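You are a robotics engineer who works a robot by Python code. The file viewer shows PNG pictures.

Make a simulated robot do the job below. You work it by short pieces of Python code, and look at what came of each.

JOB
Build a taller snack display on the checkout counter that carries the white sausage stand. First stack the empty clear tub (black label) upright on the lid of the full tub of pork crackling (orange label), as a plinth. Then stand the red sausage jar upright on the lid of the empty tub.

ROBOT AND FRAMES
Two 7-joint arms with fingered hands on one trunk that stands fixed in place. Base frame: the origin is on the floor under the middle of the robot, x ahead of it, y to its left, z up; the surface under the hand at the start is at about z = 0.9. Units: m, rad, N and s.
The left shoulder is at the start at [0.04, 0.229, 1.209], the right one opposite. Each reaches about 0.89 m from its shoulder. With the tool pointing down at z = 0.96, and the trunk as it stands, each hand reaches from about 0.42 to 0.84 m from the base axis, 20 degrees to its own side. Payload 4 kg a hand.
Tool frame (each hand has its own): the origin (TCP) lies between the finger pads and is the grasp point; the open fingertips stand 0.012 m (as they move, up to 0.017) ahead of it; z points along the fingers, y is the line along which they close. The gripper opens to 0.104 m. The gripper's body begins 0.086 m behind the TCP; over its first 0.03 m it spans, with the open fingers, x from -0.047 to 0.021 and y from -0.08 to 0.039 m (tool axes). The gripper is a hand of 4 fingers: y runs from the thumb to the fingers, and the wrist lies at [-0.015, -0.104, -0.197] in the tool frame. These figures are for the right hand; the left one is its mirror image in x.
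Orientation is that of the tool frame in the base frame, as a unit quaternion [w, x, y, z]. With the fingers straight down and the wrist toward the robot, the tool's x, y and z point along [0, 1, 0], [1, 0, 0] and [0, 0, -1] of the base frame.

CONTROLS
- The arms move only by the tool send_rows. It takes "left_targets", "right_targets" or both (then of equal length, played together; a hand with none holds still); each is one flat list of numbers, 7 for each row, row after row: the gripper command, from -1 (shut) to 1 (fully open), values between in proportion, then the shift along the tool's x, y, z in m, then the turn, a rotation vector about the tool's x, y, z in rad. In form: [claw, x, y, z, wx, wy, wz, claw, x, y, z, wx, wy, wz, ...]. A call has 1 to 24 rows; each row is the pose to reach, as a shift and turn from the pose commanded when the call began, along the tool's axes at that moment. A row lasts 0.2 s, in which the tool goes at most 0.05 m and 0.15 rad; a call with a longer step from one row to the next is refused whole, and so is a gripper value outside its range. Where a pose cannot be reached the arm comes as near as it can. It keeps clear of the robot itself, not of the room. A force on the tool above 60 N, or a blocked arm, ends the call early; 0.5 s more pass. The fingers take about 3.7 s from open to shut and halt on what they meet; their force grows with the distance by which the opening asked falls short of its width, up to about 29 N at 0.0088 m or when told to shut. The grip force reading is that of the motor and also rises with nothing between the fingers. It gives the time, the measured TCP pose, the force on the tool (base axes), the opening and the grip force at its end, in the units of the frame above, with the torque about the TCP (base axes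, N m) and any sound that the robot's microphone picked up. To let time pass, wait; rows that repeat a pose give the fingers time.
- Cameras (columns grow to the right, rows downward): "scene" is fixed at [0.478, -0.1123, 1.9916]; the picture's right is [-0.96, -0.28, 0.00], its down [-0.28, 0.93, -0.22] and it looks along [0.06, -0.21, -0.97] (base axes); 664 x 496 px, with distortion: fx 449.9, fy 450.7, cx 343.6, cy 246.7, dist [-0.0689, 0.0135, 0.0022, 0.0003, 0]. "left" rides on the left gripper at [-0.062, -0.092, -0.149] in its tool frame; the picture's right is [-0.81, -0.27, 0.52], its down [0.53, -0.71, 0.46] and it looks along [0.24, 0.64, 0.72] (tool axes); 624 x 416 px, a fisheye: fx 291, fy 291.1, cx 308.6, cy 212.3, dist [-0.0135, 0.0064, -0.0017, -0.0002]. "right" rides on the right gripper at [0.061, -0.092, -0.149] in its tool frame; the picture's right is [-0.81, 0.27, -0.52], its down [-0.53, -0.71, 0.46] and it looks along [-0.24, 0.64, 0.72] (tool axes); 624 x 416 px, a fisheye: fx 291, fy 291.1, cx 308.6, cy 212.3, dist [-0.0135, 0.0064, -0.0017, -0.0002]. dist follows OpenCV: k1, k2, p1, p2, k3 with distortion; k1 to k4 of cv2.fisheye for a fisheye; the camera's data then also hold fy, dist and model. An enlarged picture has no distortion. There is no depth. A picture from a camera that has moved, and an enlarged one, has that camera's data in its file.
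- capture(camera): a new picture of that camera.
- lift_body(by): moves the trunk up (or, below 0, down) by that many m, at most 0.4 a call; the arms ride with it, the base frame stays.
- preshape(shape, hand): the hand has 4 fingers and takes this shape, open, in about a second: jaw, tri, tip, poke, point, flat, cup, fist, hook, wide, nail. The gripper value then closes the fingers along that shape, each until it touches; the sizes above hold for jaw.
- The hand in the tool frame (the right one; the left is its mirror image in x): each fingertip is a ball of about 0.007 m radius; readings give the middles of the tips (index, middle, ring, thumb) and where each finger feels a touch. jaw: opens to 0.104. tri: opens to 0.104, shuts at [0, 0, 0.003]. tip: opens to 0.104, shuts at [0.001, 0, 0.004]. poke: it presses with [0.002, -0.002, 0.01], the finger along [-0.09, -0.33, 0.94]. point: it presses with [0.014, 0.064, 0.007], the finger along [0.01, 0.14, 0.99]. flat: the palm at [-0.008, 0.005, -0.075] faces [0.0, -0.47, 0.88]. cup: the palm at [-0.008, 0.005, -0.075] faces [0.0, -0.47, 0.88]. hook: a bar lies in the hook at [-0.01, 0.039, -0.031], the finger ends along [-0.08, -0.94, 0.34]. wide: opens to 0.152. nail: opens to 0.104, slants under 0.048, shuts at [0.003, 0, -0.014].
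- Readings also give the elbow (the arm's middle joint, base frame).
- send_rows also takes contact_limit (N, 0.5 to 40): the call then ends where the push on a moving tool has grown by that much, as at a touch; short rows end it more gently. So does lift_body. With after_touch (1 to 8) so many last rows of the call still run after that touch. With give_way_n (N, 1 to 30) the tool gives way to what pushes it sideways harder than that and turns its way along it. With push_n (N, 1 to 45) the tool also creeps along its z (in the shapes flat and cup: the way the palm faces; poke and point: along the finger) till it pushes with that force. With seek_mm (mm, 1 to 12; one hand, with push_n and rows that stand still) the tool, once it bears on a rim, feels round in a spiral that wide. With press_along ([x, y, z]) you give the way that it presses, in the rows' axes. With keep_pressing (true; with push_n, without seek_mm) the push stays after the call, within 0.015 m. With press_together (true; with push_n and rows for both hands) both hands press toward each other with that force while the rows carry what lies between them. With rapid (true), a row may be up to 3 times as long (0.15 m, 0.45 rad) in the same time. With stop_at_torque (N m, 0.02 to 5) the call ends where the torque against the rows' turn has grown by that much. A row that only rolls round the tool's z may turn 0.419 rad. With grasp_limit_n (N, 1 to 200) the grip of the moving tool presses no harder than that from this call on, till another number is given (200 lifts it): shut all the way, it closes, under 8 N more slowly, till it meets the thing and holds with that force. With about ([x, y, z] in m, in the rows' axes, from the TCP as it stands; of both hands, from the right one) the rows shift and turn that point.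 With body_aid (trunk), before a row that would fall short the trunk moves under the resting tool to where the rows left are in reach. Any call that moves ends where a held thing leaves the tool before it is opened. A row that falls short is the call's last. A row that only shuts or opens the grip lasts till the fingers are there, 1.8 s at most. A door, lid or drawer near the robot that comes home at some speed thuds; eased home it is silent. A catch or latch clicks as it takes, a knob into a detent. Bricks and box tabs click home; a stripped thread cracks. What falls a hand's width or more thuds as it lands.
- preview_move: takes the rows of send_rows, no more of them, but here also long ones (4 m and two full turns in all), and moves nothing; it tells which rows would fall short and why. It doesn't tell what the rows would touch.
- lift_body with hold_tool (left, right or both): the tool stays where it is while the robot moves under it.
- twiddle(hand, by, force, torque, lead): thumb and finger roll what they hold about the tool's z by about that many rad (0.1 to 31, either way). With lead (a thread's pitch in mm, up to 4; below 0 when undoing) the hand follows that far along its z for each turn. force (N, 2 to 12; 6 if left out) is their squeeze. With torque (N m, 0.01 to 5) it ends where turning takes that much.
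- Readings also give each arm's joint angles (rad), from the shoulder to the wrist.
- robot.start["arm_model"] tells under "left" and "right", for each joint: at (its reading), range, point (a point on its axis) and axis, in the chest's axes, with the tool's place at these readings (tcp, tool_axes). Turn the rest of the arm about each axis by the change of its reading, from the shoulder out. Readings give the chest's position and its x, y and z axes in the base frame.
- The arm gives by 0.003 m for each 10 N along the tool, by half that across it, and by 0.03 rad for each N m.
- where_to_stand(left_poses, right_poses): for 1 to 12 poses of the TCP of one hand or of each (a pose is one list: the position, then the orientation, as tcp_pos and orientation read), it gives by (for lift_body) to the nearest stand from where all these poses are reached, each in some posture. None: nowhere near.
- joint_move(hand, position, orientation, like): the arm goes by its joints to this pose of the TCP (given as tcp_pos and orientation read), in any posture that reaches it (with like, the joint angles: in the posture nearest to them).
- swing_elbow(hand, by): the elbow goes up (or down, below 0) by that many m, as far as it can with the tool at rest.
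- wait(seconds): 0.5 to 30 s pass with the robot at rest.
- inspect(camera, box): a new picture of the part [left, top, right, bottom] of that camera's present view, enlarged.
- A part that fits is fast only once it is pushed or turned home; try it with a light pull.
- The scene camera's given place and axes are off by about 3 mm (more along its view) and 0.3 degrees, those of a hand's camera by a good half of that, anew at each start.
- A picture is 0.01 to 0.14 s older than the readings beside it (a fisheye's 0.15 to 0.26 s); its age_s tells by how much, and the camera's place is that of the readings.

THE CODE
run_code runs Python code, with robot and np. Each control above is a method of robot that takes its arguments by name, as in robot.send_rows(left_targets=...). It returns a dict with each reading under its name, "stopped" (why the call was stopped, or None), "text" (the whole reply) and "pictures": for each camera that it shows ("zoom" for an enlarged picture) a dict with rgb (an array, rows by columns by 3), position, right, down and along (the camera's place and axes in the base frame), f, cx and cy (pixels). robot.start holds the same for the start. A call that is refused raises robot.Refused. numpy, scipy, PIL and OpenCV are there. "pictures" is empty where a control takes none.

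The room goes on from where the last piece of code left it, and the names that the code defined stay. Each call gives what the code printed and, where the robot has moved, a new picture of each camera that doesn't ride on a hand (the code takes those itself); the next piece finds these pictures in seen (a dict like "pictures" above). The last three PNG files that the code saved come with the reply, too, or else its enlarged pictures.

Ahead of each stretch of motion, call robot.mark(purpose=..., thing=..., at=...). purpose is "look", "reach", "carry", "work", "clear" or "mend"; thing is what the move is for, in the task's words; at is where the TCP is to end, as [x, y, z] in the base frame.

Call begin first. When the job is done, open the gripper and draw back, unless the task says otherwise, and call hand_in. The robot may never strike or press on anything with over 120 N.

Request:
begin()

```text
The code runs in /workdir/runs/start0.
time_s: 0.0
left_tcp_pos: [0.5221, 0.0422, 1.2134]
left_orientation: [0.0, 0.707, 0.707, 0.0]
left_force: [-0.2, 0.1, 0.1]
left_ft_torque: [-0.01, 0.02, -0.01]
left_gripper_width: 0.1037
left_grasp_force: 0.0
left_shape: jaw
left_fingertips: [[-0.0055, 0.0587, 0.0029], [0.0113, 0.0595, 0.0039], [0.0281, 0.0592, 0.0004], [-0.0001, -0.0594, 0.0024]]
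left_joint angles: [1.979, 0.466, -1.428, 1.841, 1.361, -1.658, 1.351]
left_elbow: [0.3334, 0.3544, 1.3399]
right_tcp_pos: [0.3728, -0.4683, 1.2383]
right_orientation: [-0.003, 0.709, 0.706, 0.001]
right_force: [-1.1, -0.3, 0.4]
right_ft_torque: [0.04, -0.04, 0.05]
right_gripper_width: 0.104
right_grasp_force: 0.0
right_shape: jaw
right_fingertips: [[0.0062, 0.0578, 0.0028], [-0.0109, 0.059, 0.0042], [-0.0279, 0.0586, -0.0005], [0.0001, -0.0592, 0.0019]]
right_joint angles: [0.984, 1.84, -0.353, 2.025, 1.798, -1.445, 0.358]
right_elbow: [-0.0101, -0.5644, 1.2787]
trunk travel left (down, up): [-0.415, 0.092]
chest position: [0.0159, -0.0004, 1.2091]
chest axes: [[0.9999, 0.0, -0.0134], [0.0, 1.0, 0.0], [0.0134, 0.0, 0.9999]]
at 0 s; pictures: scene
```

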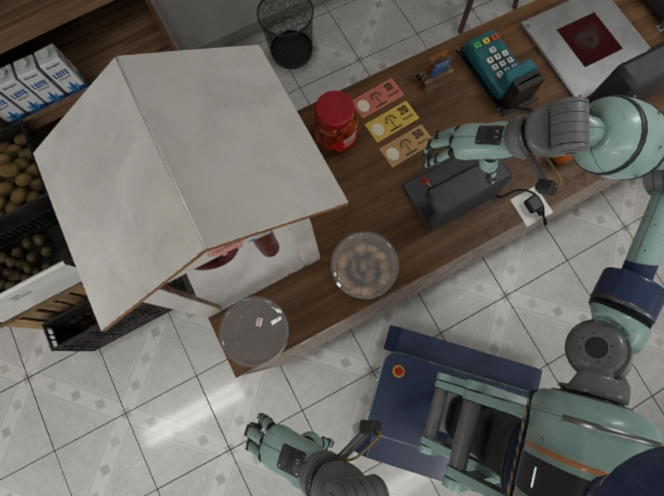

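```python
import numpy as np, cv2, json
from PIL import Image
print(robot.start.keys())
print(robot.start['arm_model'])
s=robot.start['pictures']['scene']
print({k:v for k,v in s.items() if k!='rgb'})
def save(p,name,scale=1):
    im=Image.fromarray(np.asarray(p['rgb']).astype(np.uint8))
    if scale!=1: im=im.resize((int(im.width*scale),int(im.height*scale)),Image.LANCZOS)
    im.save(name)
z1=robot.inspect(camera='scene',box=[200,200,420,380])
print(z1['text'])
z2=robot.inspect(camera='scene',box=[280,70,400,170])
print({k:v for k,v in z2['pictures']['zoom'].items() if k!='rgb'})
save(s,'s.png',2); save(z1['pictures']['zoom'],'z1.png'); save(z2['pictures']['zoom'],'z2.png')
```

```text
dict_keys(['stopped', 'text', 'time_s', 'left_tcp_pos', 'left_orientation', 'left_force', 'left_ft_torque', 'left_gripper_width', 'left_grasp_force', 'left_shape', 'left_fingertips', 'left_joint angles', 'left_elbow', 'right_tcp_pos', 'right_orientation', 'right_force', 'right_ft_torque', 'right_gripper_width', 'right_grasp_force', 'right_shape', 'right_fingertips', 'right_joint angles', 'right_elbow', 'trunk travel left (down, up)', 'chest position', 'chest axes', 'pictures', 'arm_model'])
{'left': {'at': [1.97833, 0.46583, -1.42803, 1.8415, 1.36066, -1.65806, 1.35141], 'range': [[-1.15192, 2.96706], [-0.40143, 2.56563], [-2.56563, 2.56563], [0.03491, 2.51327], [-2.86234, 2.86234], [-2.00713, 2.00713], [-3.00197, 3.00197]], 'point': [[0.0238, 0.158, 0.0007], [0.0238, 0.2289, 0.0007], [0.1081, 0.2754, 0.0384], [0.3153, 0.3568, 0.1359], [0.3539, 0.2646, 0.1696], [0.379, 0.056, 0.2131], [0.4132, 0.0561, 0.1701]], 'axis': [[0.0, -1.0, 0.0], [-0.4086, 0.0, 0.9127], [-0.8154, -0.4492, -0.3651], [0.4628, -0.1272, -0.8773], [-0.117, 0.9722, -0.2026], [-0.7628, -0.2186, -0.6086], [-0.6233, -0.0017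, 0.782]], 'slides': [False, False, False, False, False, False, False], 'tcp': [0.4888, 0.0414, 0.0188], 'tool_axes': [[-0.0019, 1.0, 0.0007], [0.9996, 0.0019, 0.0272], [0.0272, 0.0008, -0.9996]]}, 'right': {'at': [0.98402, 1.83993, -0.35325, 2.02441, 1.79682, -1.44566, 0.35814], 'range': [[-1.15192, 2.96706], [-0.40143, 2.56563], [-2.56563, 2.56563], [0.03491, 2.51327], [-2.86234, 2.86234], [-2.00713, 2.00713], [-3.00197, 3.00197]], 'point': [[0.0238, -0.1579, 0.0007], [0.0238, -0.2289, 0.0007], [0.0007, -0.3285, 0.0156], [-0.0291, -0.5638, 0.0689], [0.0568, -0.5571, 0.1296], [0.2299, -0.4842, 0.2332], [0.2641, -0.484, 0.1901]], 'axis': [[0.0, -1.0, 0.0], [-0.5425, 0.0, -0.8401], [-0.2233, -0.964, 0.1443], [-0.5722, 0.2495, 0.7813], [0.8072, 0.3397, 0.4827], [0.2696, -0.9397, 0.2106], [0.6217, 0.0028, -0.7832]], 'slides': [False, False, False, False, False, False, False], 'tcp': [0.3394, -0.4682, 0.0388], 'tool_axes': [[0.0053, 1.0, 0.0078], [0.9997, -0.0055, 0.0251], [0.0252, 0.0076, -0.9997]]}}
{'position': array([ 0.478 , -0.1123,  1.9916]), 'right': array([-0.9585, -0.285 ,  0.    ]), 'down': array([-0.2778,  0.9344, -0.2232]), 'along': array([ 0.0636, -0.2139, -0.9748]), 'f': 449.9, 'cx': 343.6, 'cy': 246.7, 'fy': 450.7, 'dist': array([-0.0689,  0.0135,  0.0022,  0.0003,  0.    ]), 'model': 'radial', 'age_s': 0.037}
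2.74 times; it has an f, cx and cy of its own
{'position': array([ 0.478 , -0.1123,  1.9916]), 'right': array([-0.9585, -0.285 ,  0.    ]), 'down': array([-0.2778,  0.9344, -0.2232]), 'along': array([ 0.0636, -0.2139, -0.9748]), 'f': 2193.0, 'cx': 350.0, 'cy': 872.4, 'age_s': 0.037}
at 0 s; pictures: s.png, z1.png, z2.png
```

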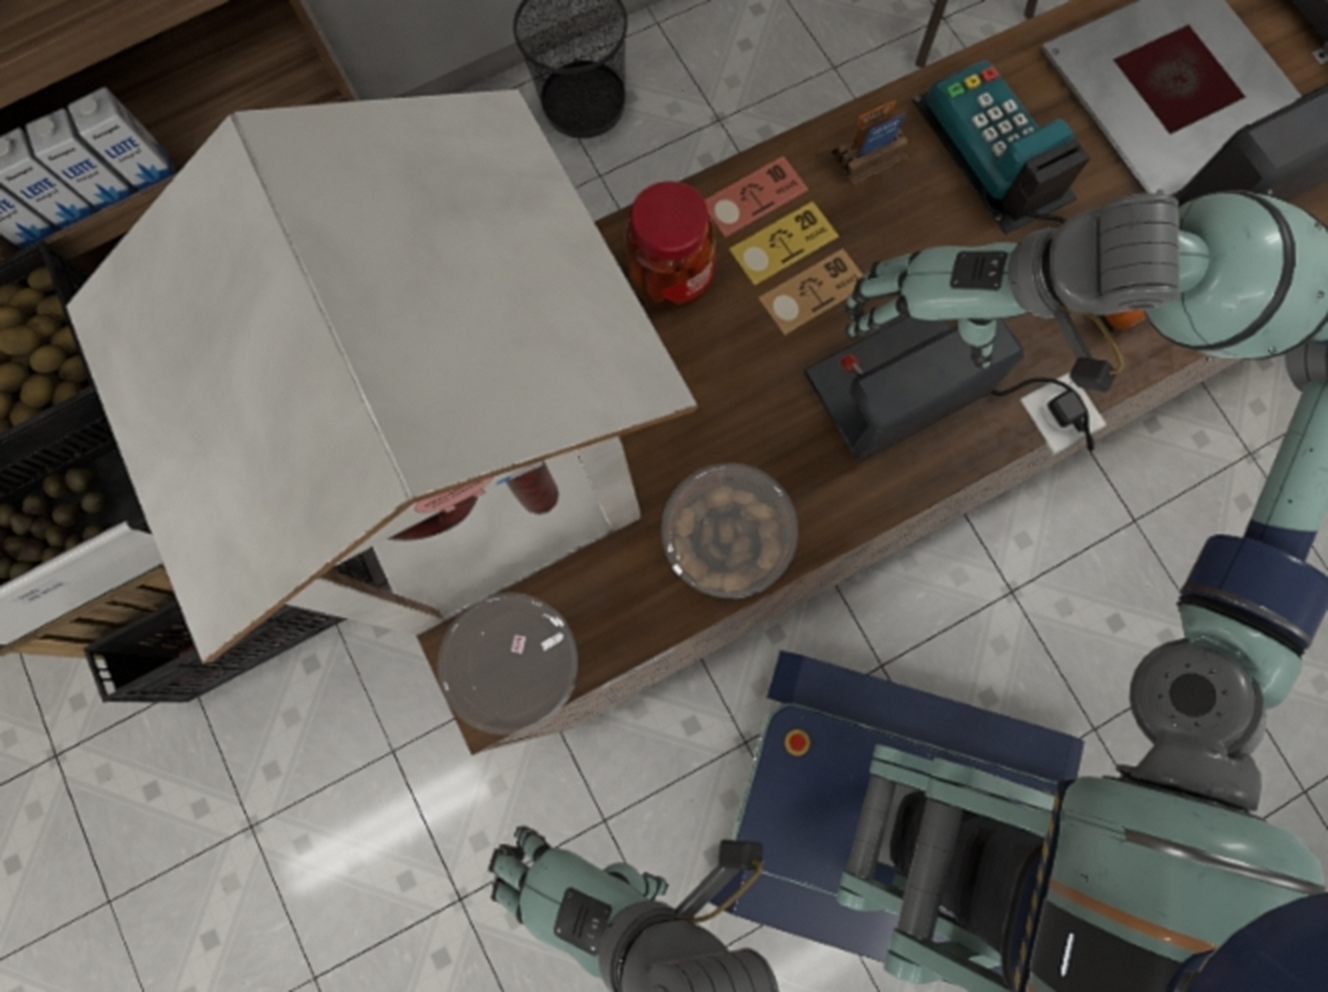

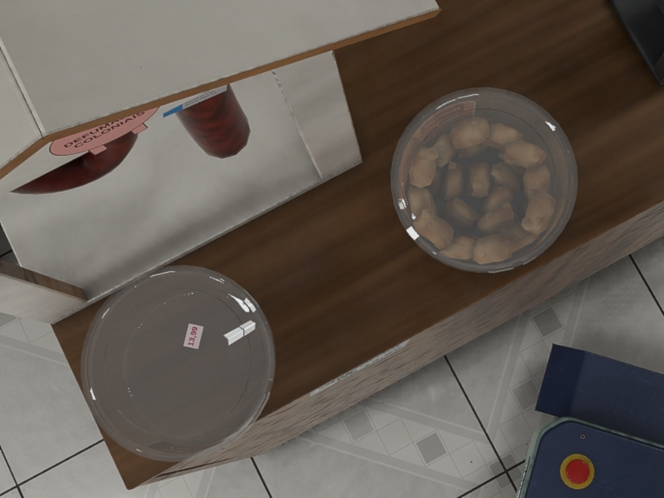

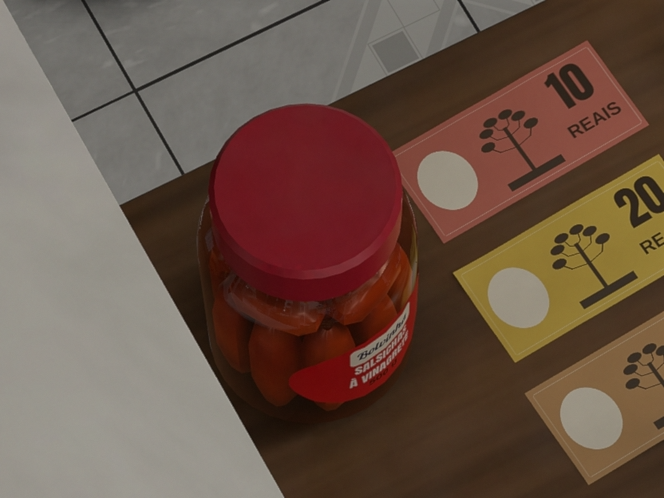

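```python
L0=robot.capture(camera='left'); R0=robot.capture(camera='right')
print(L0['text']); 
l0=L0['pictures']['left']; r0=R0['pictures']['right']
print({k:v for k,v in l0.items() if k!='rgb'});print({k:v for k,v in r0.items() if k!='rgb'})
save(l0,'l0.png',2); save(r0,'r0.png',2)
```

```text
taken
{'position': array([ 0.4302, -0.0223,  1.3615]), 'right': array([-0.273 , -0.8102, -0.5188]), 'down': array([-0.7137,  0.5321, -0.4555]), 'along': array([ 0.645 ,  0.2459, -0.7235]), 'f': 291.0, 'cx': 308.6, 'cy': 212.3, 'fy': 291.1, 'dist': array([-0.0135,  0.0064, -0.0017, -0.0002]), 'model': 'fisheye', 'age_s': 0.209}
{'position': array([ 0.2814, -0.4081,  1.3877]), 'right': array([ 0.2711, -0.8152,  0.5117]), 'down': array([-0.7161, -0.526 , -0.4587]), 'along': array([ 0.6431, -0.2422, -0.7265]), 'f': 291.0, 'cx': 308.6, 'cy': 212.3, 'fy': 291.1, 'dist': array([-0.0135,  0.0064, -0.0017, -0.0002]), 'model': 'fisheye', 'age_s': 0.24}
at 0 s; pictures: l0.png, r0.png
```

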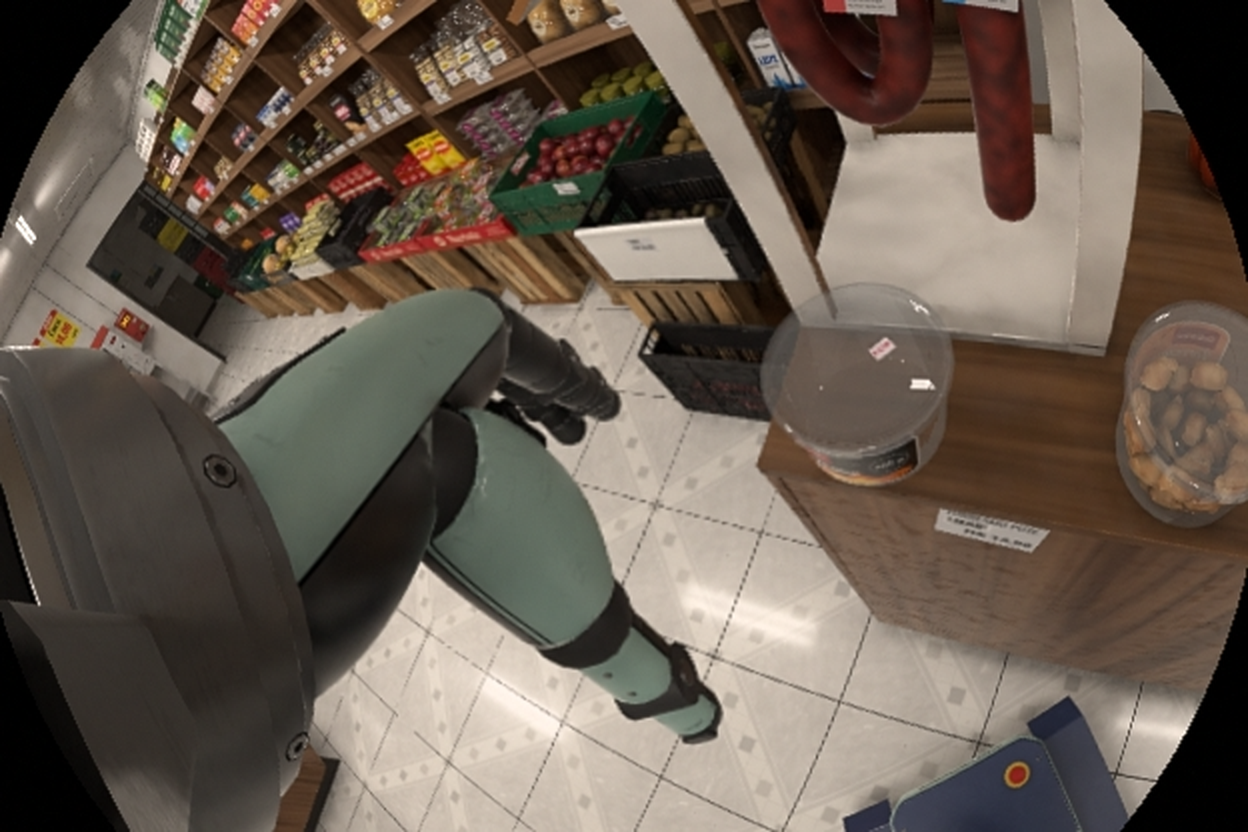

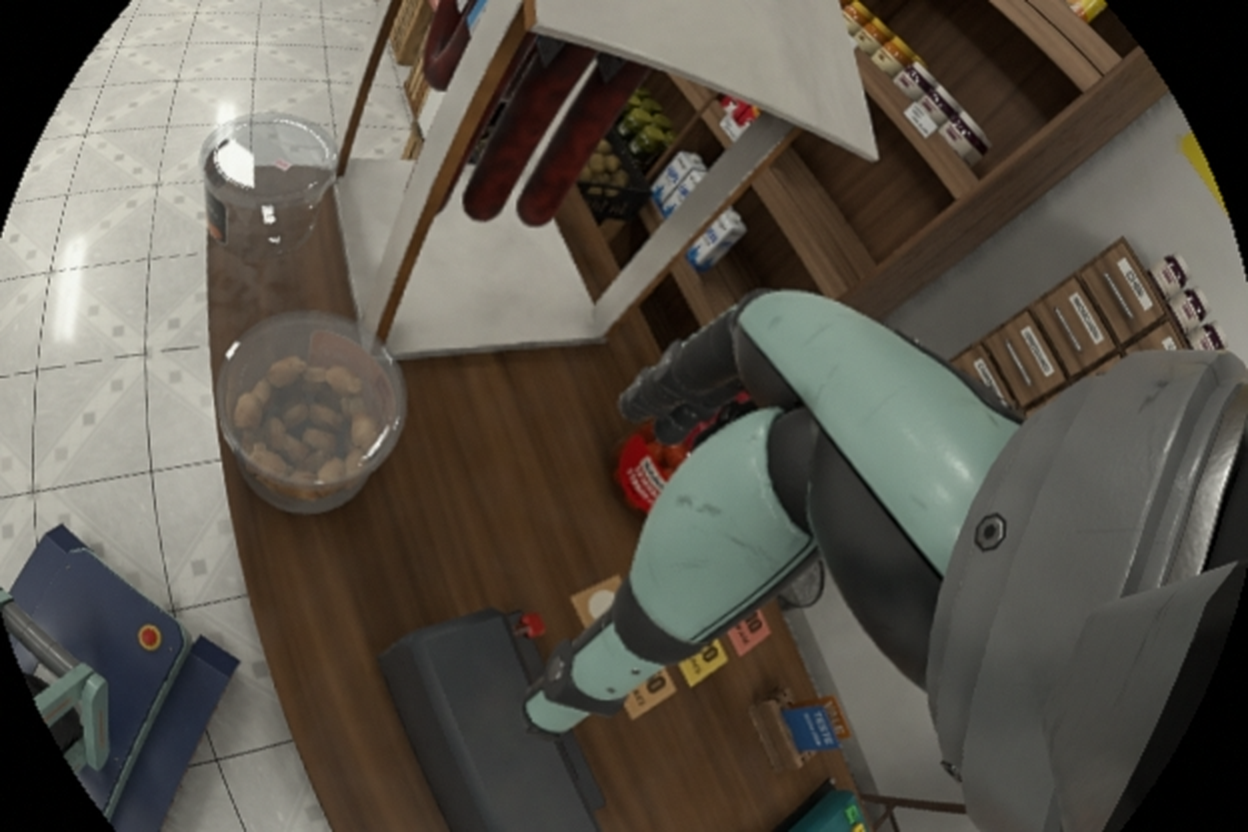

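```python
def zoom(cam,box):
    return robot.inspect(camera=cam,box=box)['pictures']['zoom']
zl_e=zoom('left',[365,130,495,255]); 
zr_e=zoom('right',[85,45,190,140]);
zr_f=zoom('right',[95,140,220,270]);
save(zl_e,'a.png',1.5);save(zr_e,'b.png',1.5);save(zr_f,'c.png',1.5)
for p in (zl_e,zr_e,zr_f): print(p['rgb'].shape,{k:v for k,v in p.items() if k!='rgb'})
```

```text
(624, 624, 3) {'position': array([ 0.4302, -0.0223,  1.3615]), 'right': array([-0.273 , -0.8102, -0.5188]), 'down': array([-0.7137,  0.5321, -0.4555]), 'along': array([ 0.645 ,  0.2459, -0.7235]), 'f': 1076.2, 'cx': -212.1, 'cy': 403.0, 'age_s': 0.209}
(624, 624, 3) {'position': array([ 0.2814, -0.4081,  1.3877]), 'right': array([ 0.2711, -0.8152,  0.5117]), 'down': array([-0.7161, -0.526 , -0.4587]), 'along': array([ 0.6431, -0.2422, -0.7265]), 'f': 866.7, 'cx': 1008.1, 'cy': 805.8, 'age_s': 0.24}
(624, 624, 3) {'position': array([ 0.2814, -0.4081,  1.3877]), 'right': array([ 0.2711, -0.8152,  0.5117]), 'down': array([-0.7161, -0.526 , -0.4587]), 'along': array([ 0.6431, -0.2422, -0.7265]), 'f': 1003.6, 'cx': 939.9, 'cy': 345.3, 'age_s': 0.24}
at 0 s; pictures: a.png, b.png, c.png
```

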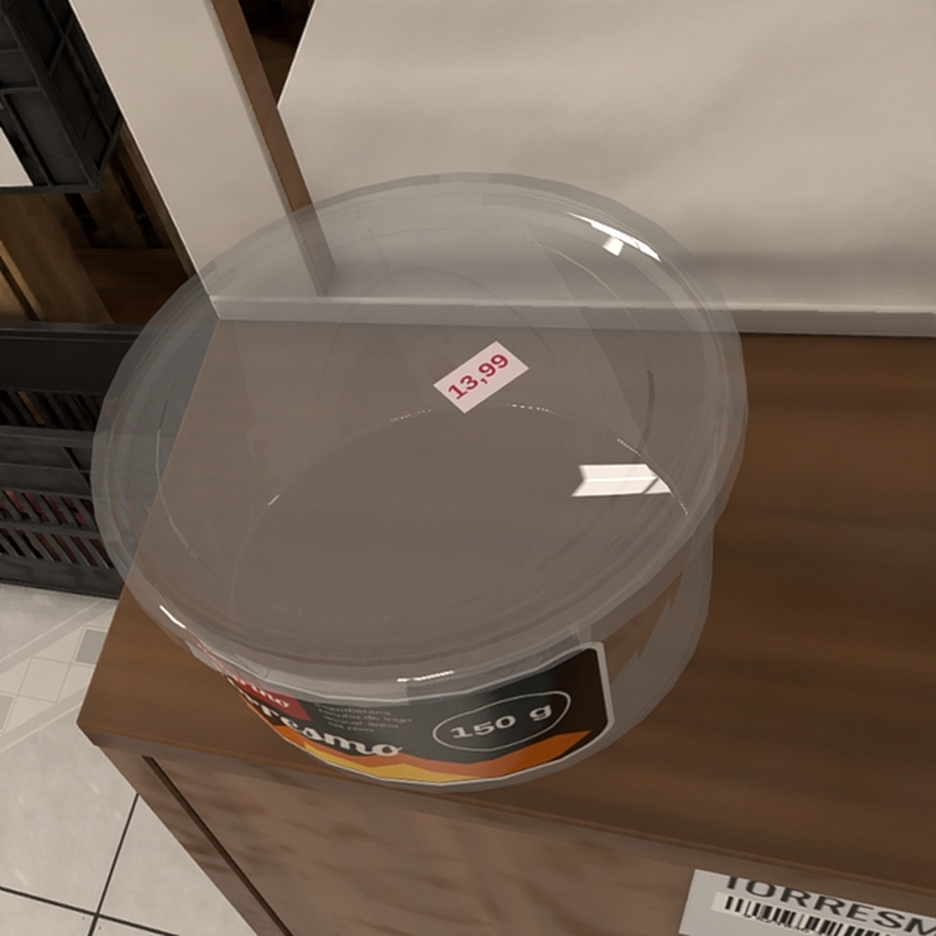

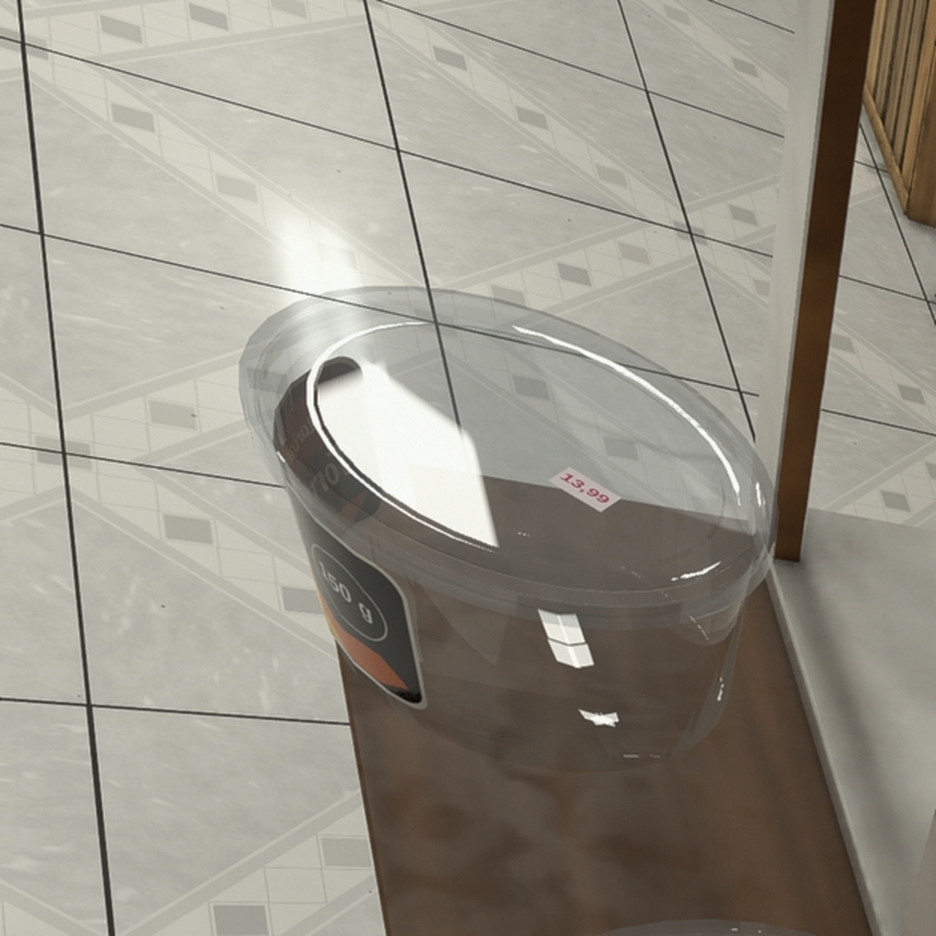

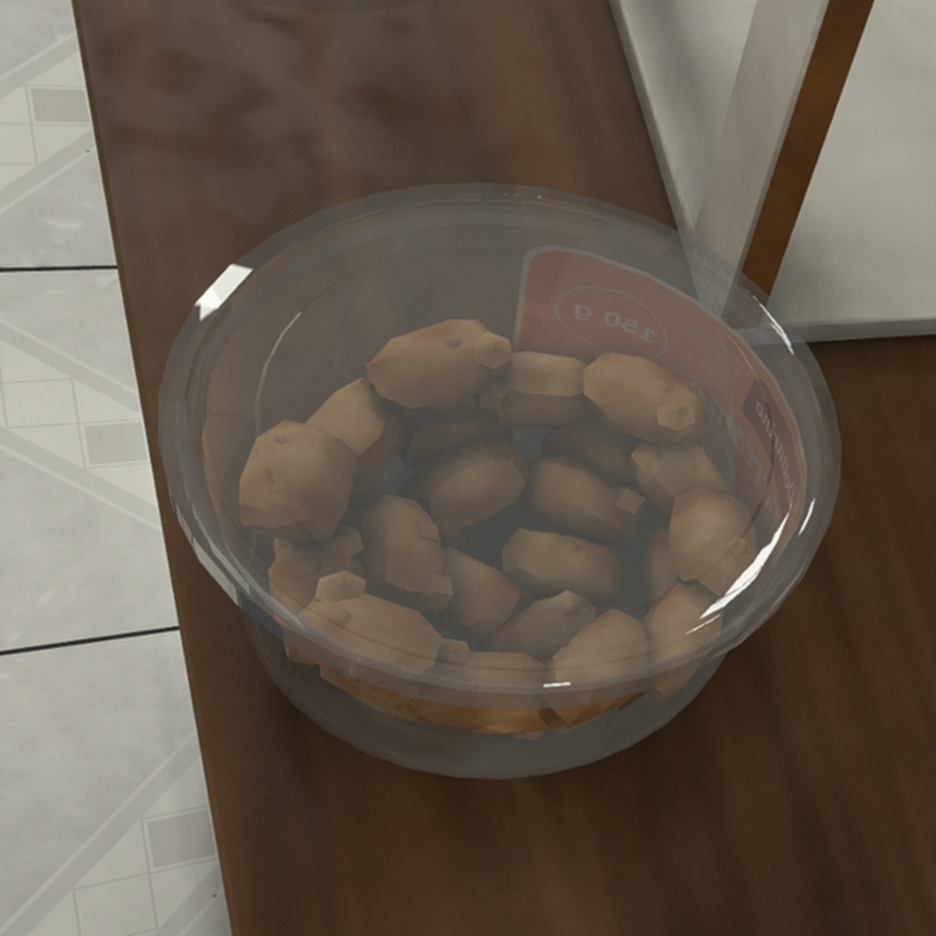

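```python
zs_e=zoom('scene',[200,285,310,380]); 
zs_f=zoom('scene',[310,220,420,310]);
zl_f=zoom('left',[530,135,624,275]);
save(zs_e,'a.png',1.5);save(zs_f,'b.png',1.5);save(zl_f,'c.png',1.5)
for p in (zs_e,zs_f,zl_f): print(p['rgb'].shape,{k:v for k,v in p.items() if k!='rgb'})
```

```text
(498, 664, 3) {'position': array([ 0.478 , -0.1123,  1.9916]), 'right': array([-0.9585, -0.285 ,  0.    ]), 'down': array([-0.2778,  0.9344, -0.2232]), 'along': array([ 0.0636, -0.2139, -0.9748]), 'f': 2327.8, 'cx': 794.9, 'cy': -197.9, 'age_s': 0.037}
(498, 664, 3) {'position': array([ 0.478 , -0.1123,  1.9916]), 'right': array([-0.9585, -0.285 ,  0.    ]), 'down': array([-0.2778,  0.9344, -0.2232]), 'along': array([ 0.0636, -0.2139, -0.9748]), 'f': 2487.5, 'cx': 213.2, 'cy': 147.9, 'age_s': 0.037}
(624, 624, 3) {'position': array([ 0.4302, -0.0223,  1.3615]), 'right': array([-0.273 , -0.8102, -0.5188]), 'down': array([-0.7137,  0.5321, -0.4555]), 'along': array([ 0.645 ,  0.2459, -0.7235]), 'f': 245.3, 'cx': 97.8, 'cy': 525.8, 'age_s': 0.209}
at 0 s; pictures: a.png, b.png, c.png
```

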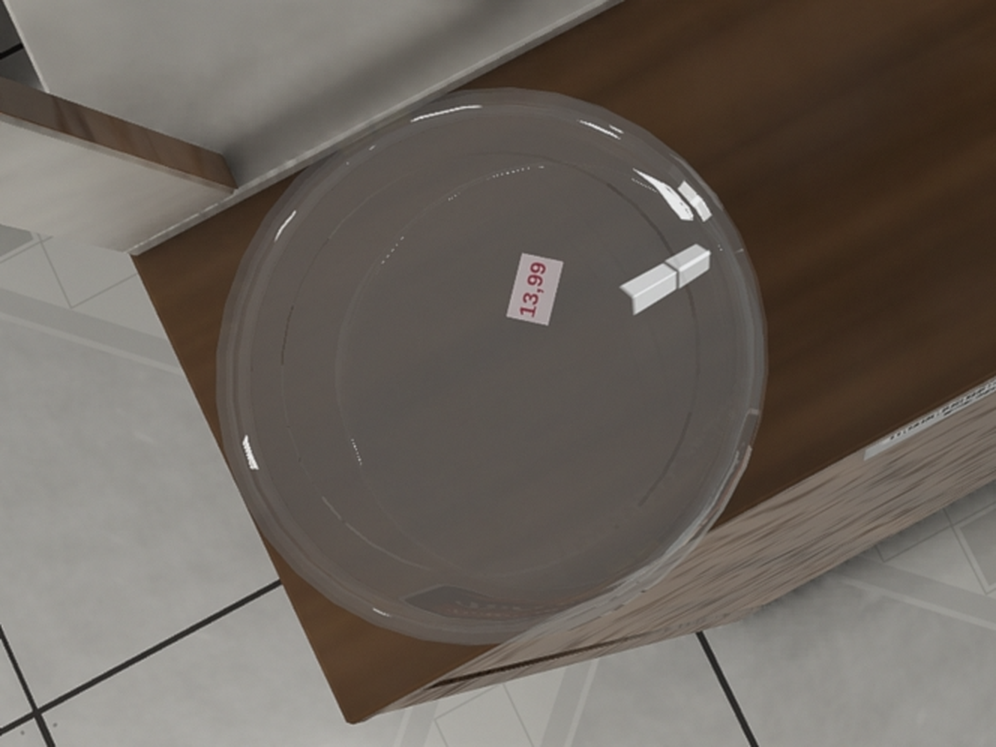

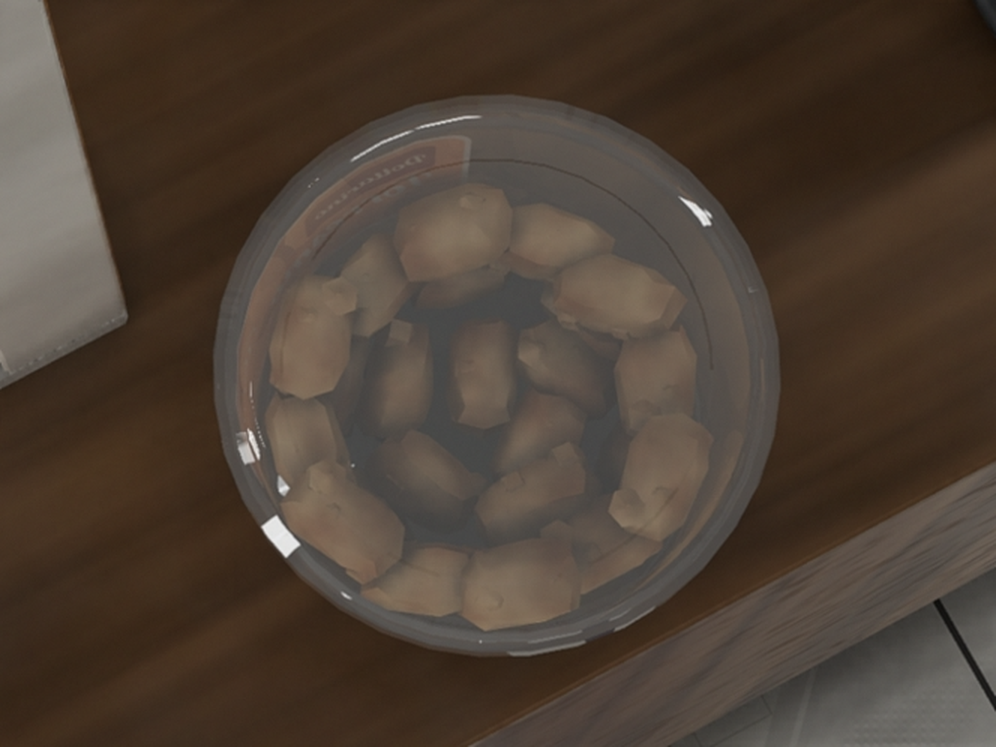

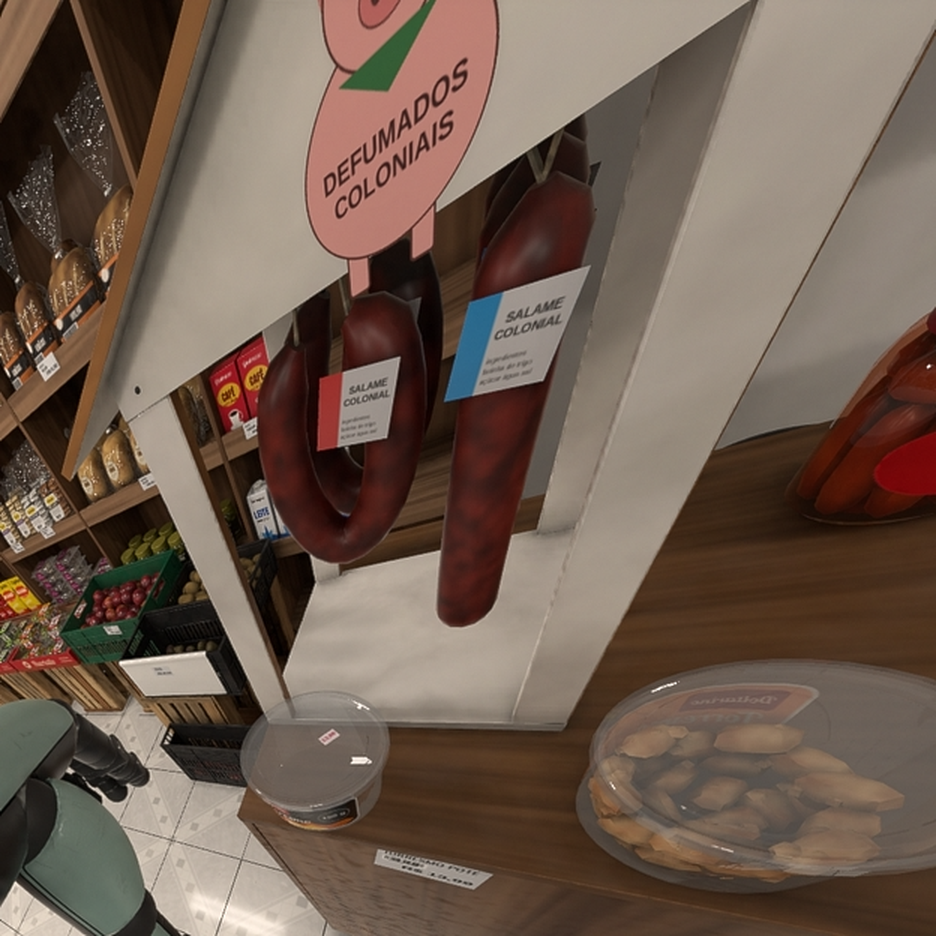

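```python
def ray(p,u,v):
    f=p['f']; fy=p.get('fy',f)
    K=np.array([[f,0,p['cx']],[0,fy,p['cy']],[0,0,1]])
    pt=np.array([[[u,v]]],float)
    m=p.get('model')
    if m=='fisheye': x,y=cv2.fisheye.undistortPoints(pt,K,np.array(p['dist']))[0,0]
    elif m=='radial': x,y=cv2.undistortPoints(pt,K,np.array(p['dist']))[0,0]
    else: x,y=(u-p['cx'])/f,(v-p['cy'])/fy
    d=x*p['right']+y*p['down']+p['along']
    return np.array(p['position']),d/np.linalg.norm(d)
def proj(p,X):
    X=np.atleast_2d(X)-p['position']
    C=np.stack([X@p['right'],X@p['down'],X@p['along']],1)
    f=p['f']; fy=p.get('fy',f)
    K=np.array([[f,0,p['cx']],[0,fy,p['cy']],[0,0,1]])
    m=p.get('model')
    if m=='fisheye':
        r=np.hypot(C[:,0],C[:,1]); th=np.arctan2(r,C[:,2]); k=p['dist']
        td=th*(1+k[0]*th**2+k[1]*th**4+k[2]*th**6+k[3]*th**8)
        return np.stack([f*td*C[:,0]/r+p['cx'],fy*td*C[:,1]/r+p['cy']],1)
    if m=='radial': return cv2.projectPoints(C,np.zeros(3),np.zeros(3),K,np.array(p['dist']))[0][:,0]
    return np.stack([f*C[:,0]/C[:,2]+p['cx'],fy*C[:,1]/C[:,2]+p['cy']],1)
def sray(p,u,v,sc): return ray(p,(u+.5)/sc-.5,(v+.5)/sc-.5)
def tri(*rs):
    A=np.zeros((3,3));b=np.zeros(3)
    for o,d in rs:
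        M=np.eye(3)-np.outer(d,d);A+=M;b+=M@o
    X=np.linalg.solve(A,b)
    return X.round(4),[round(float(np.linalg.norm(np.cross(X-o,d))),4) for o,d in rs]
def atz(r,z):
    o,d=r; return o+d*(z-o[2])/d[2]
np.set_printoptions(precision=4,suppress=True)
print('sticker',tri(sray(zs_e,534,289,1.5),sray(zl_e,481,376,1.5),sray(zr_e,585,489,1.5)))
print('counter corner',tri(sray(zs_e,349,722,1.5),sray(zl_e,78,722,1.5)))
print('stand base corner L',tri(sray(zs_e,133,256,1.5),sray(zl_e,218,318,1.5)))
print('stand base corner R',tri(sray(zs_f,127,322,1.5),sray(zl_f,565,729,1.5),sray(l0,1105,355,2)))
print('post base',tri(sray(zs_e,235,190,1.5),sray(zl_e,322,297,1.5),sray(zr_e,776,560,1.5)))
print('roof corner front right',tri(sray(s,696,405,2),sray(r0,535,28,2)))
print('roof corner back right',tri(sray(s,519,90,2),sray(r0,877,158,2)))
print('roof corner front left',tri(sray(s,205,660,2),sray(zl_f,68,478,1.5)))
```

```text
sticker (array([ 0.6729, -0.115 ,  0.9986]), [0.0011, 0.0014, 0.0014])
counter corner (array([0.7017, 0.0215, 0.9053]), [0.0005, 0.0005])
stand base corner L (array([ 0.8129, -0.0893,  0.9033]), [0.001, 0.001])
stand base corner R (array([ 0.5972, -0.3048,  0.9018]), [0.0019, 0.0004, 0.0015])
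post base (array([ 0.7875, -0.1178,  0.9148]), [0.0015, 0.0018, 0.0022])
roof corner front right (array([ 0.5378, -0.3374,  1.294 ]), [0.001, 0.001])
roof corner back right (array([ 0.7743, -0.5735,  1.2992]), [0.0034, 0.0034])
roof corner front left (array([ 0.8491, -0.0315,  1.2887]), [0.0004, 0.0004])
at 0 s; pictures: none, as the robot has not moved
```

```python
from scipy.optimize import least_squares
def fitcirc(obs,x0):
    rs=[sray(p,u,v,sc) for p,sc,pts in obs for u,v in pts]
    def f(x):
        return [np.hypot(*(atz(r,x[2])[:2]-x[:2]))-x[3] for r in rs]
    o=least_squares(f,x0); return o.x,np.abs(o.fun).max()
def fitz(obs,z):
    P=np.array([atz(sray(p,u,v,sc),z)[:2] for p,sc,pts in obs for u,v in pts])
    o=least_squares(lambda x:np.hypot(*(P-x[:2]).T)-x[2],[*P.mean(0),.05]); return o.x,np.abs(o.fun).max()
e_s=(zs_e,1.5,[(217,365),(768,360),(500,87),(490,644),(300,172),(690,170)])
e_l=(zl_e,1.5,[(92,470),(746,400),(460,172),(200,268),(650,229)])
e_r=(zr_e,1.5,[(239,375),(380,286),(778,520),(600,340)])
print(fitcirc([e_s,e_l,e_r],[.68,-.09,1,.07]))
f_s=(zs_f,1.5,[(214,375),(780,375),(497,94),(500,657),(300,174),(690,170)])
f_r=(zr_f,1.5,[(158,415),(841,460),(480,183),(300,218),(700,240)])
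f_l=(zl_f,1.5,[(592,745),(770,660),(900,667),(650,680)])
print(fitcirc([f_s,f_r,f_l],[.5,-.28,1,.07]))
for z in (0.995,1.0,1.005):
    print(z,fitz([e_s],z),fitz([f_s],z))
# bottoms
print('full bottom',fitz([(zr_f,1.5,[(490,778),(350,745),(270,675),(620,752),(700,690)])],0.903))
print('empty bottom',fitz([(zs_e,1.5,[(540,167),(450,198),(390,250),(337,380),(358,460),(480,570)])],0.904))
print('empty bottom',fitz([(zl_e,1.5,[(272,500),(400,418),(540,407),(625,443),(685,510),(640,727),(470,790)])],0.904))
print('empty recess',fitz([(zs_e,1.5,[(283,350),(330,502),(655,485),(698,340),(620,195)])],0.999))
print('full recess',fitz([(zs_f,1.5,[(480,160),(600,187),(680,265),(712,365),(350,213)])],0.999))
j_s=(z2,1,[(214,190),(305,104),(402,188),(308,276)])
for z in (1.04,1.06,1.08,1.1): print(z,fitz([j_s],z))
zr_j=zoom('right',[285,170,405,280]); save(zr_j,'a.png',1.5)
zl_j=zoom('left',[575,45,624,110]); save(zl_j,'b.png',1.5)
zs_j=zoom('scene',[300,85,372,160]); save(zs_j,'c.png',1.5)
```

```text
(array([ 0.6786, -0.0922,  0.9958,  0.0766]), np.float64(0.002925551626020484))
(array([ 0.4874, -0.3036,  0.9958,  0.0775]), np.float64(0.003931083258239085))
0.995 (array([ 0.6778, -0.0933,  0.077 ]), np.float64(0.0008832158761210435)) (array([ 0.485 , -0.305 ,  0.0772]), np.float64(0.0006164138054747526))
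1.0 (array([ 0.6768, -0.0934,  0.0766]), np.float64(0.0008787847306710728)) (array([ 0.4849, -0.3041,  0.0768]), np.float64(0.0006133212223027457))
1.005 (array([ 0.6758, -0.0934,  0.0762]), np.float64(0.0008743535853966838)) (array([ 0.4849, -0.3031,  0.0765]), np.float64(0.0006102286382324018))
full bottom (array([ 0.491 , -0.304 ,  0.0652]), np.float64(0.0002703270970723648))
empty bottom (array([ 0.6799, -0.0933,  0.0616]), np.float64(0.0012551679651367914))
empty bottom (array([ 0.6775, -0.0908,  0.0639]), np.float64(0.0010752423707588027))
empty recess (array([ 0.6771, -0.0934,  0.0579]), np.float64(0.0003951905018998933))
full recess (array([ 0.4857, -0.3042,  0.0587]), np.float64(0.00020027825404866917))
Traceback (most recent call last):
  File "code6", line 28, in <module>
    for z in (1.04,1.06,1.08,1.1): print(z,fitz([j_s],z))
                                           ~~~~^^^^^^^^^
  File "code6", line 9, in fitz
    P=np.array([atz(sray(p,u,v,sc),z)[:2] for p,sc,pts in obs for u,v in pts])
                    ~~~~^^^^^^^^^^
  File "code5", line 24, in sray
    def sray(p,u,v,sc): return ray(p,(u+.5)/sc-.5,(v+.5)/sc-.5)
                               ~~~^^^^^^^^^^^^^^^^^^^^^^^^^^^^^
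  File "code5", line 3, in ray
    f=p['f']; fy=p.get('fy',f)
      ~^^^^^
KeyError: 'f'
at 0 s; pictures: none, as the robot has not moved
```

```python
z2p=z2['pictures']['zoom']
j_s=(z2p,1,[(214,190),(305,104),(402,188),(308,276)])
for z in (1.04,1.06,1.08,1.1): print(z,fitz([j_s],z))
zr_j=zoom('right',[285,170,405,280]); save(zr_j,'a.png',1.5)
zl_j=zoom('left',[575,45,624,110]); save(zl_j,'b.png',1.5)
zs_j=zoom('scene',[300,85,372,160]); save(zs_j,'c.png',1.5)
```

```text
1.04 (array([ 0.6551, -0.6374,  0.0453]), np.float64(0.0002502127265562662))
1.06 (array([ 0.6514, -0.6264,  0.0444]), np.float64(0.0002449539461891609))
1.08 (array([ 0.6477, -0.6154,  0.0434]), np.float64(0.0002396951659305313))
1.1 (array([ 0.644 , -0.6043,  0.0424]), np.float64(0.000234436385590793))
at 0 s; pictures: a.png, b.png, c.png
```

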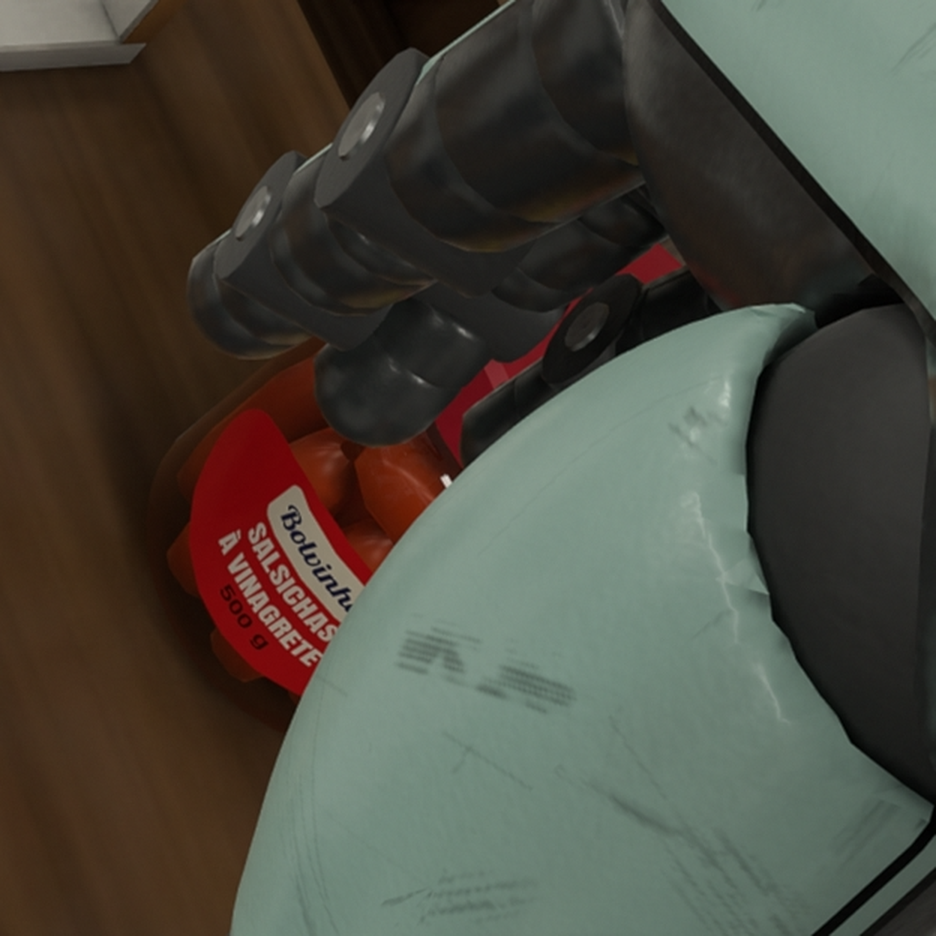

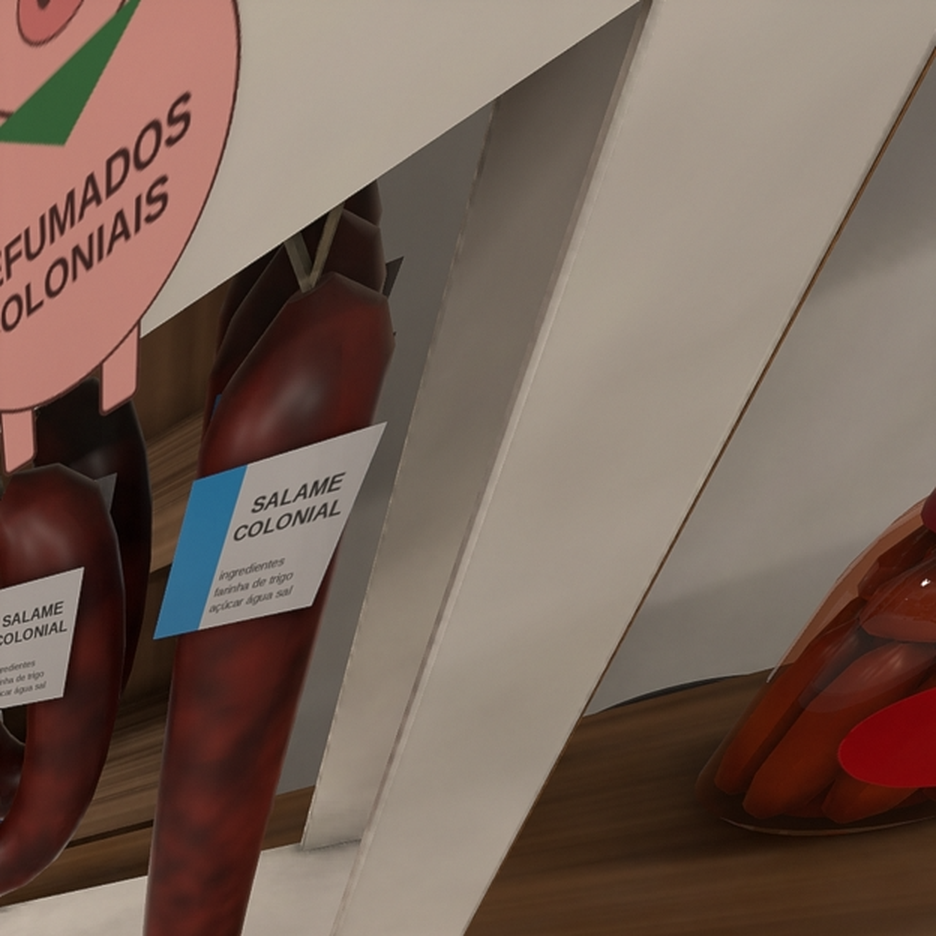

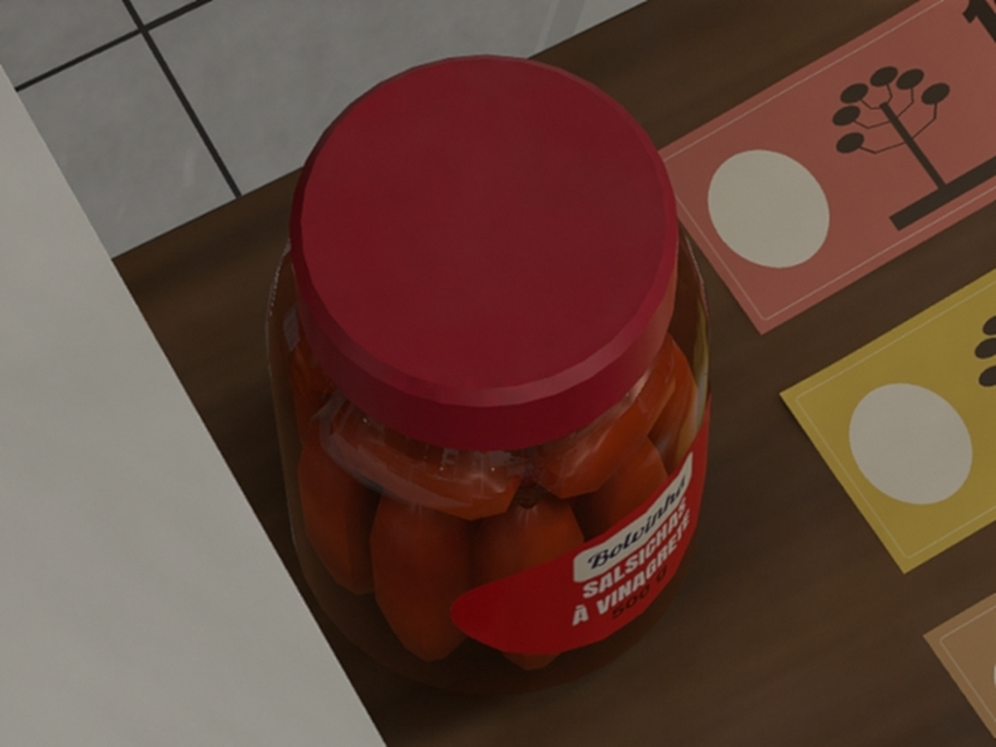

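```python
print('label tip',tri(sray(zs_j,451,610,1.5),sray(zr_j,255,409,1.5),sray(zl_j,838,753,1.5)))
print('A',tri(sray(zs_j,580,615,1.5),sray(zr_j,230,545,1.5)))
print('B',tri(sray(zs_j,594,563,1.5),sray(zr_j,291,518,1.5)))
print('g',tri(sray(zs_j,663,578,1.5),sray(zr_j,260,641,1.5)))
print('bottom',fitz([(zs_j,1.5,[(480,697),(400,680),(340,640),(580,680),(650,620)])],0.905))
print('bottom r',fitz([(zr_j,1.5,[(147,520),(160,600),(200,665),(280,728)])],0.905))
def circ(c,r,z,n=90):
    a=np.linspace(0,2*np.pi,n); return np.stack([c[0]+r*np.cos(a),c[1]+r*np.sin(a),np.full(n,z)],1)
def overlay(p,curves,name,sc=1.5):
    im=cv2.resize(np.asarray(p['rgb']).astype(np.uint8),None,fx=sc,fy=sc,interpolation=cv2.INTER_CUBIC)
    im=np.clip(255*(im/255.)**0.7,0,255).astype(np.uint8)
    for C in curves:
        uv=(proj(p,C)+.5)*sc-.5
        for u,v in uv:
            if abs(u)<5000 and abs(v)<5000: cv2.circle(im,(int(round(u)),int(round(v))),1,(0,255,0),-1)
    Image.fromarray(im).save(name)
cj=[0.650,-0.622]
cur=[circ(cj,.044,1.068),circ(cj,.047,1.064),circ(cj,.047,1.04),circ(cj,.056,1.0),circ(cj,.056,0.91)]
overlay(zs_j,cur,'a.png');overlay(zr_j,cur,'b.png');overlay(zl_j,cur,'c.png')
```

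```text
label tip (array([ 0.651 , -0.5732,  0.9586]), [0.004, 0.0092, 0.0091])
A (array([ 0.6162, -0.5822,  0.9614]), [0.001, 0.001])
B (array([ 0.6134, -0.5848,  0.9875]), [0.0008, 0.0008])
g (array([ 0.5998, -0.6014,  0.9543]), [0.0008, 0.0008])
bottom (array([ 0.6561, -0.6304,  0.0537]), np.float64(0.000625037003839965))
bottom r (array([ 0.6667, -0.6285,  0.0541]), np.float64(0.00030219214329765126))
at 0 s; pictures: a.png, b.png, c.png
```

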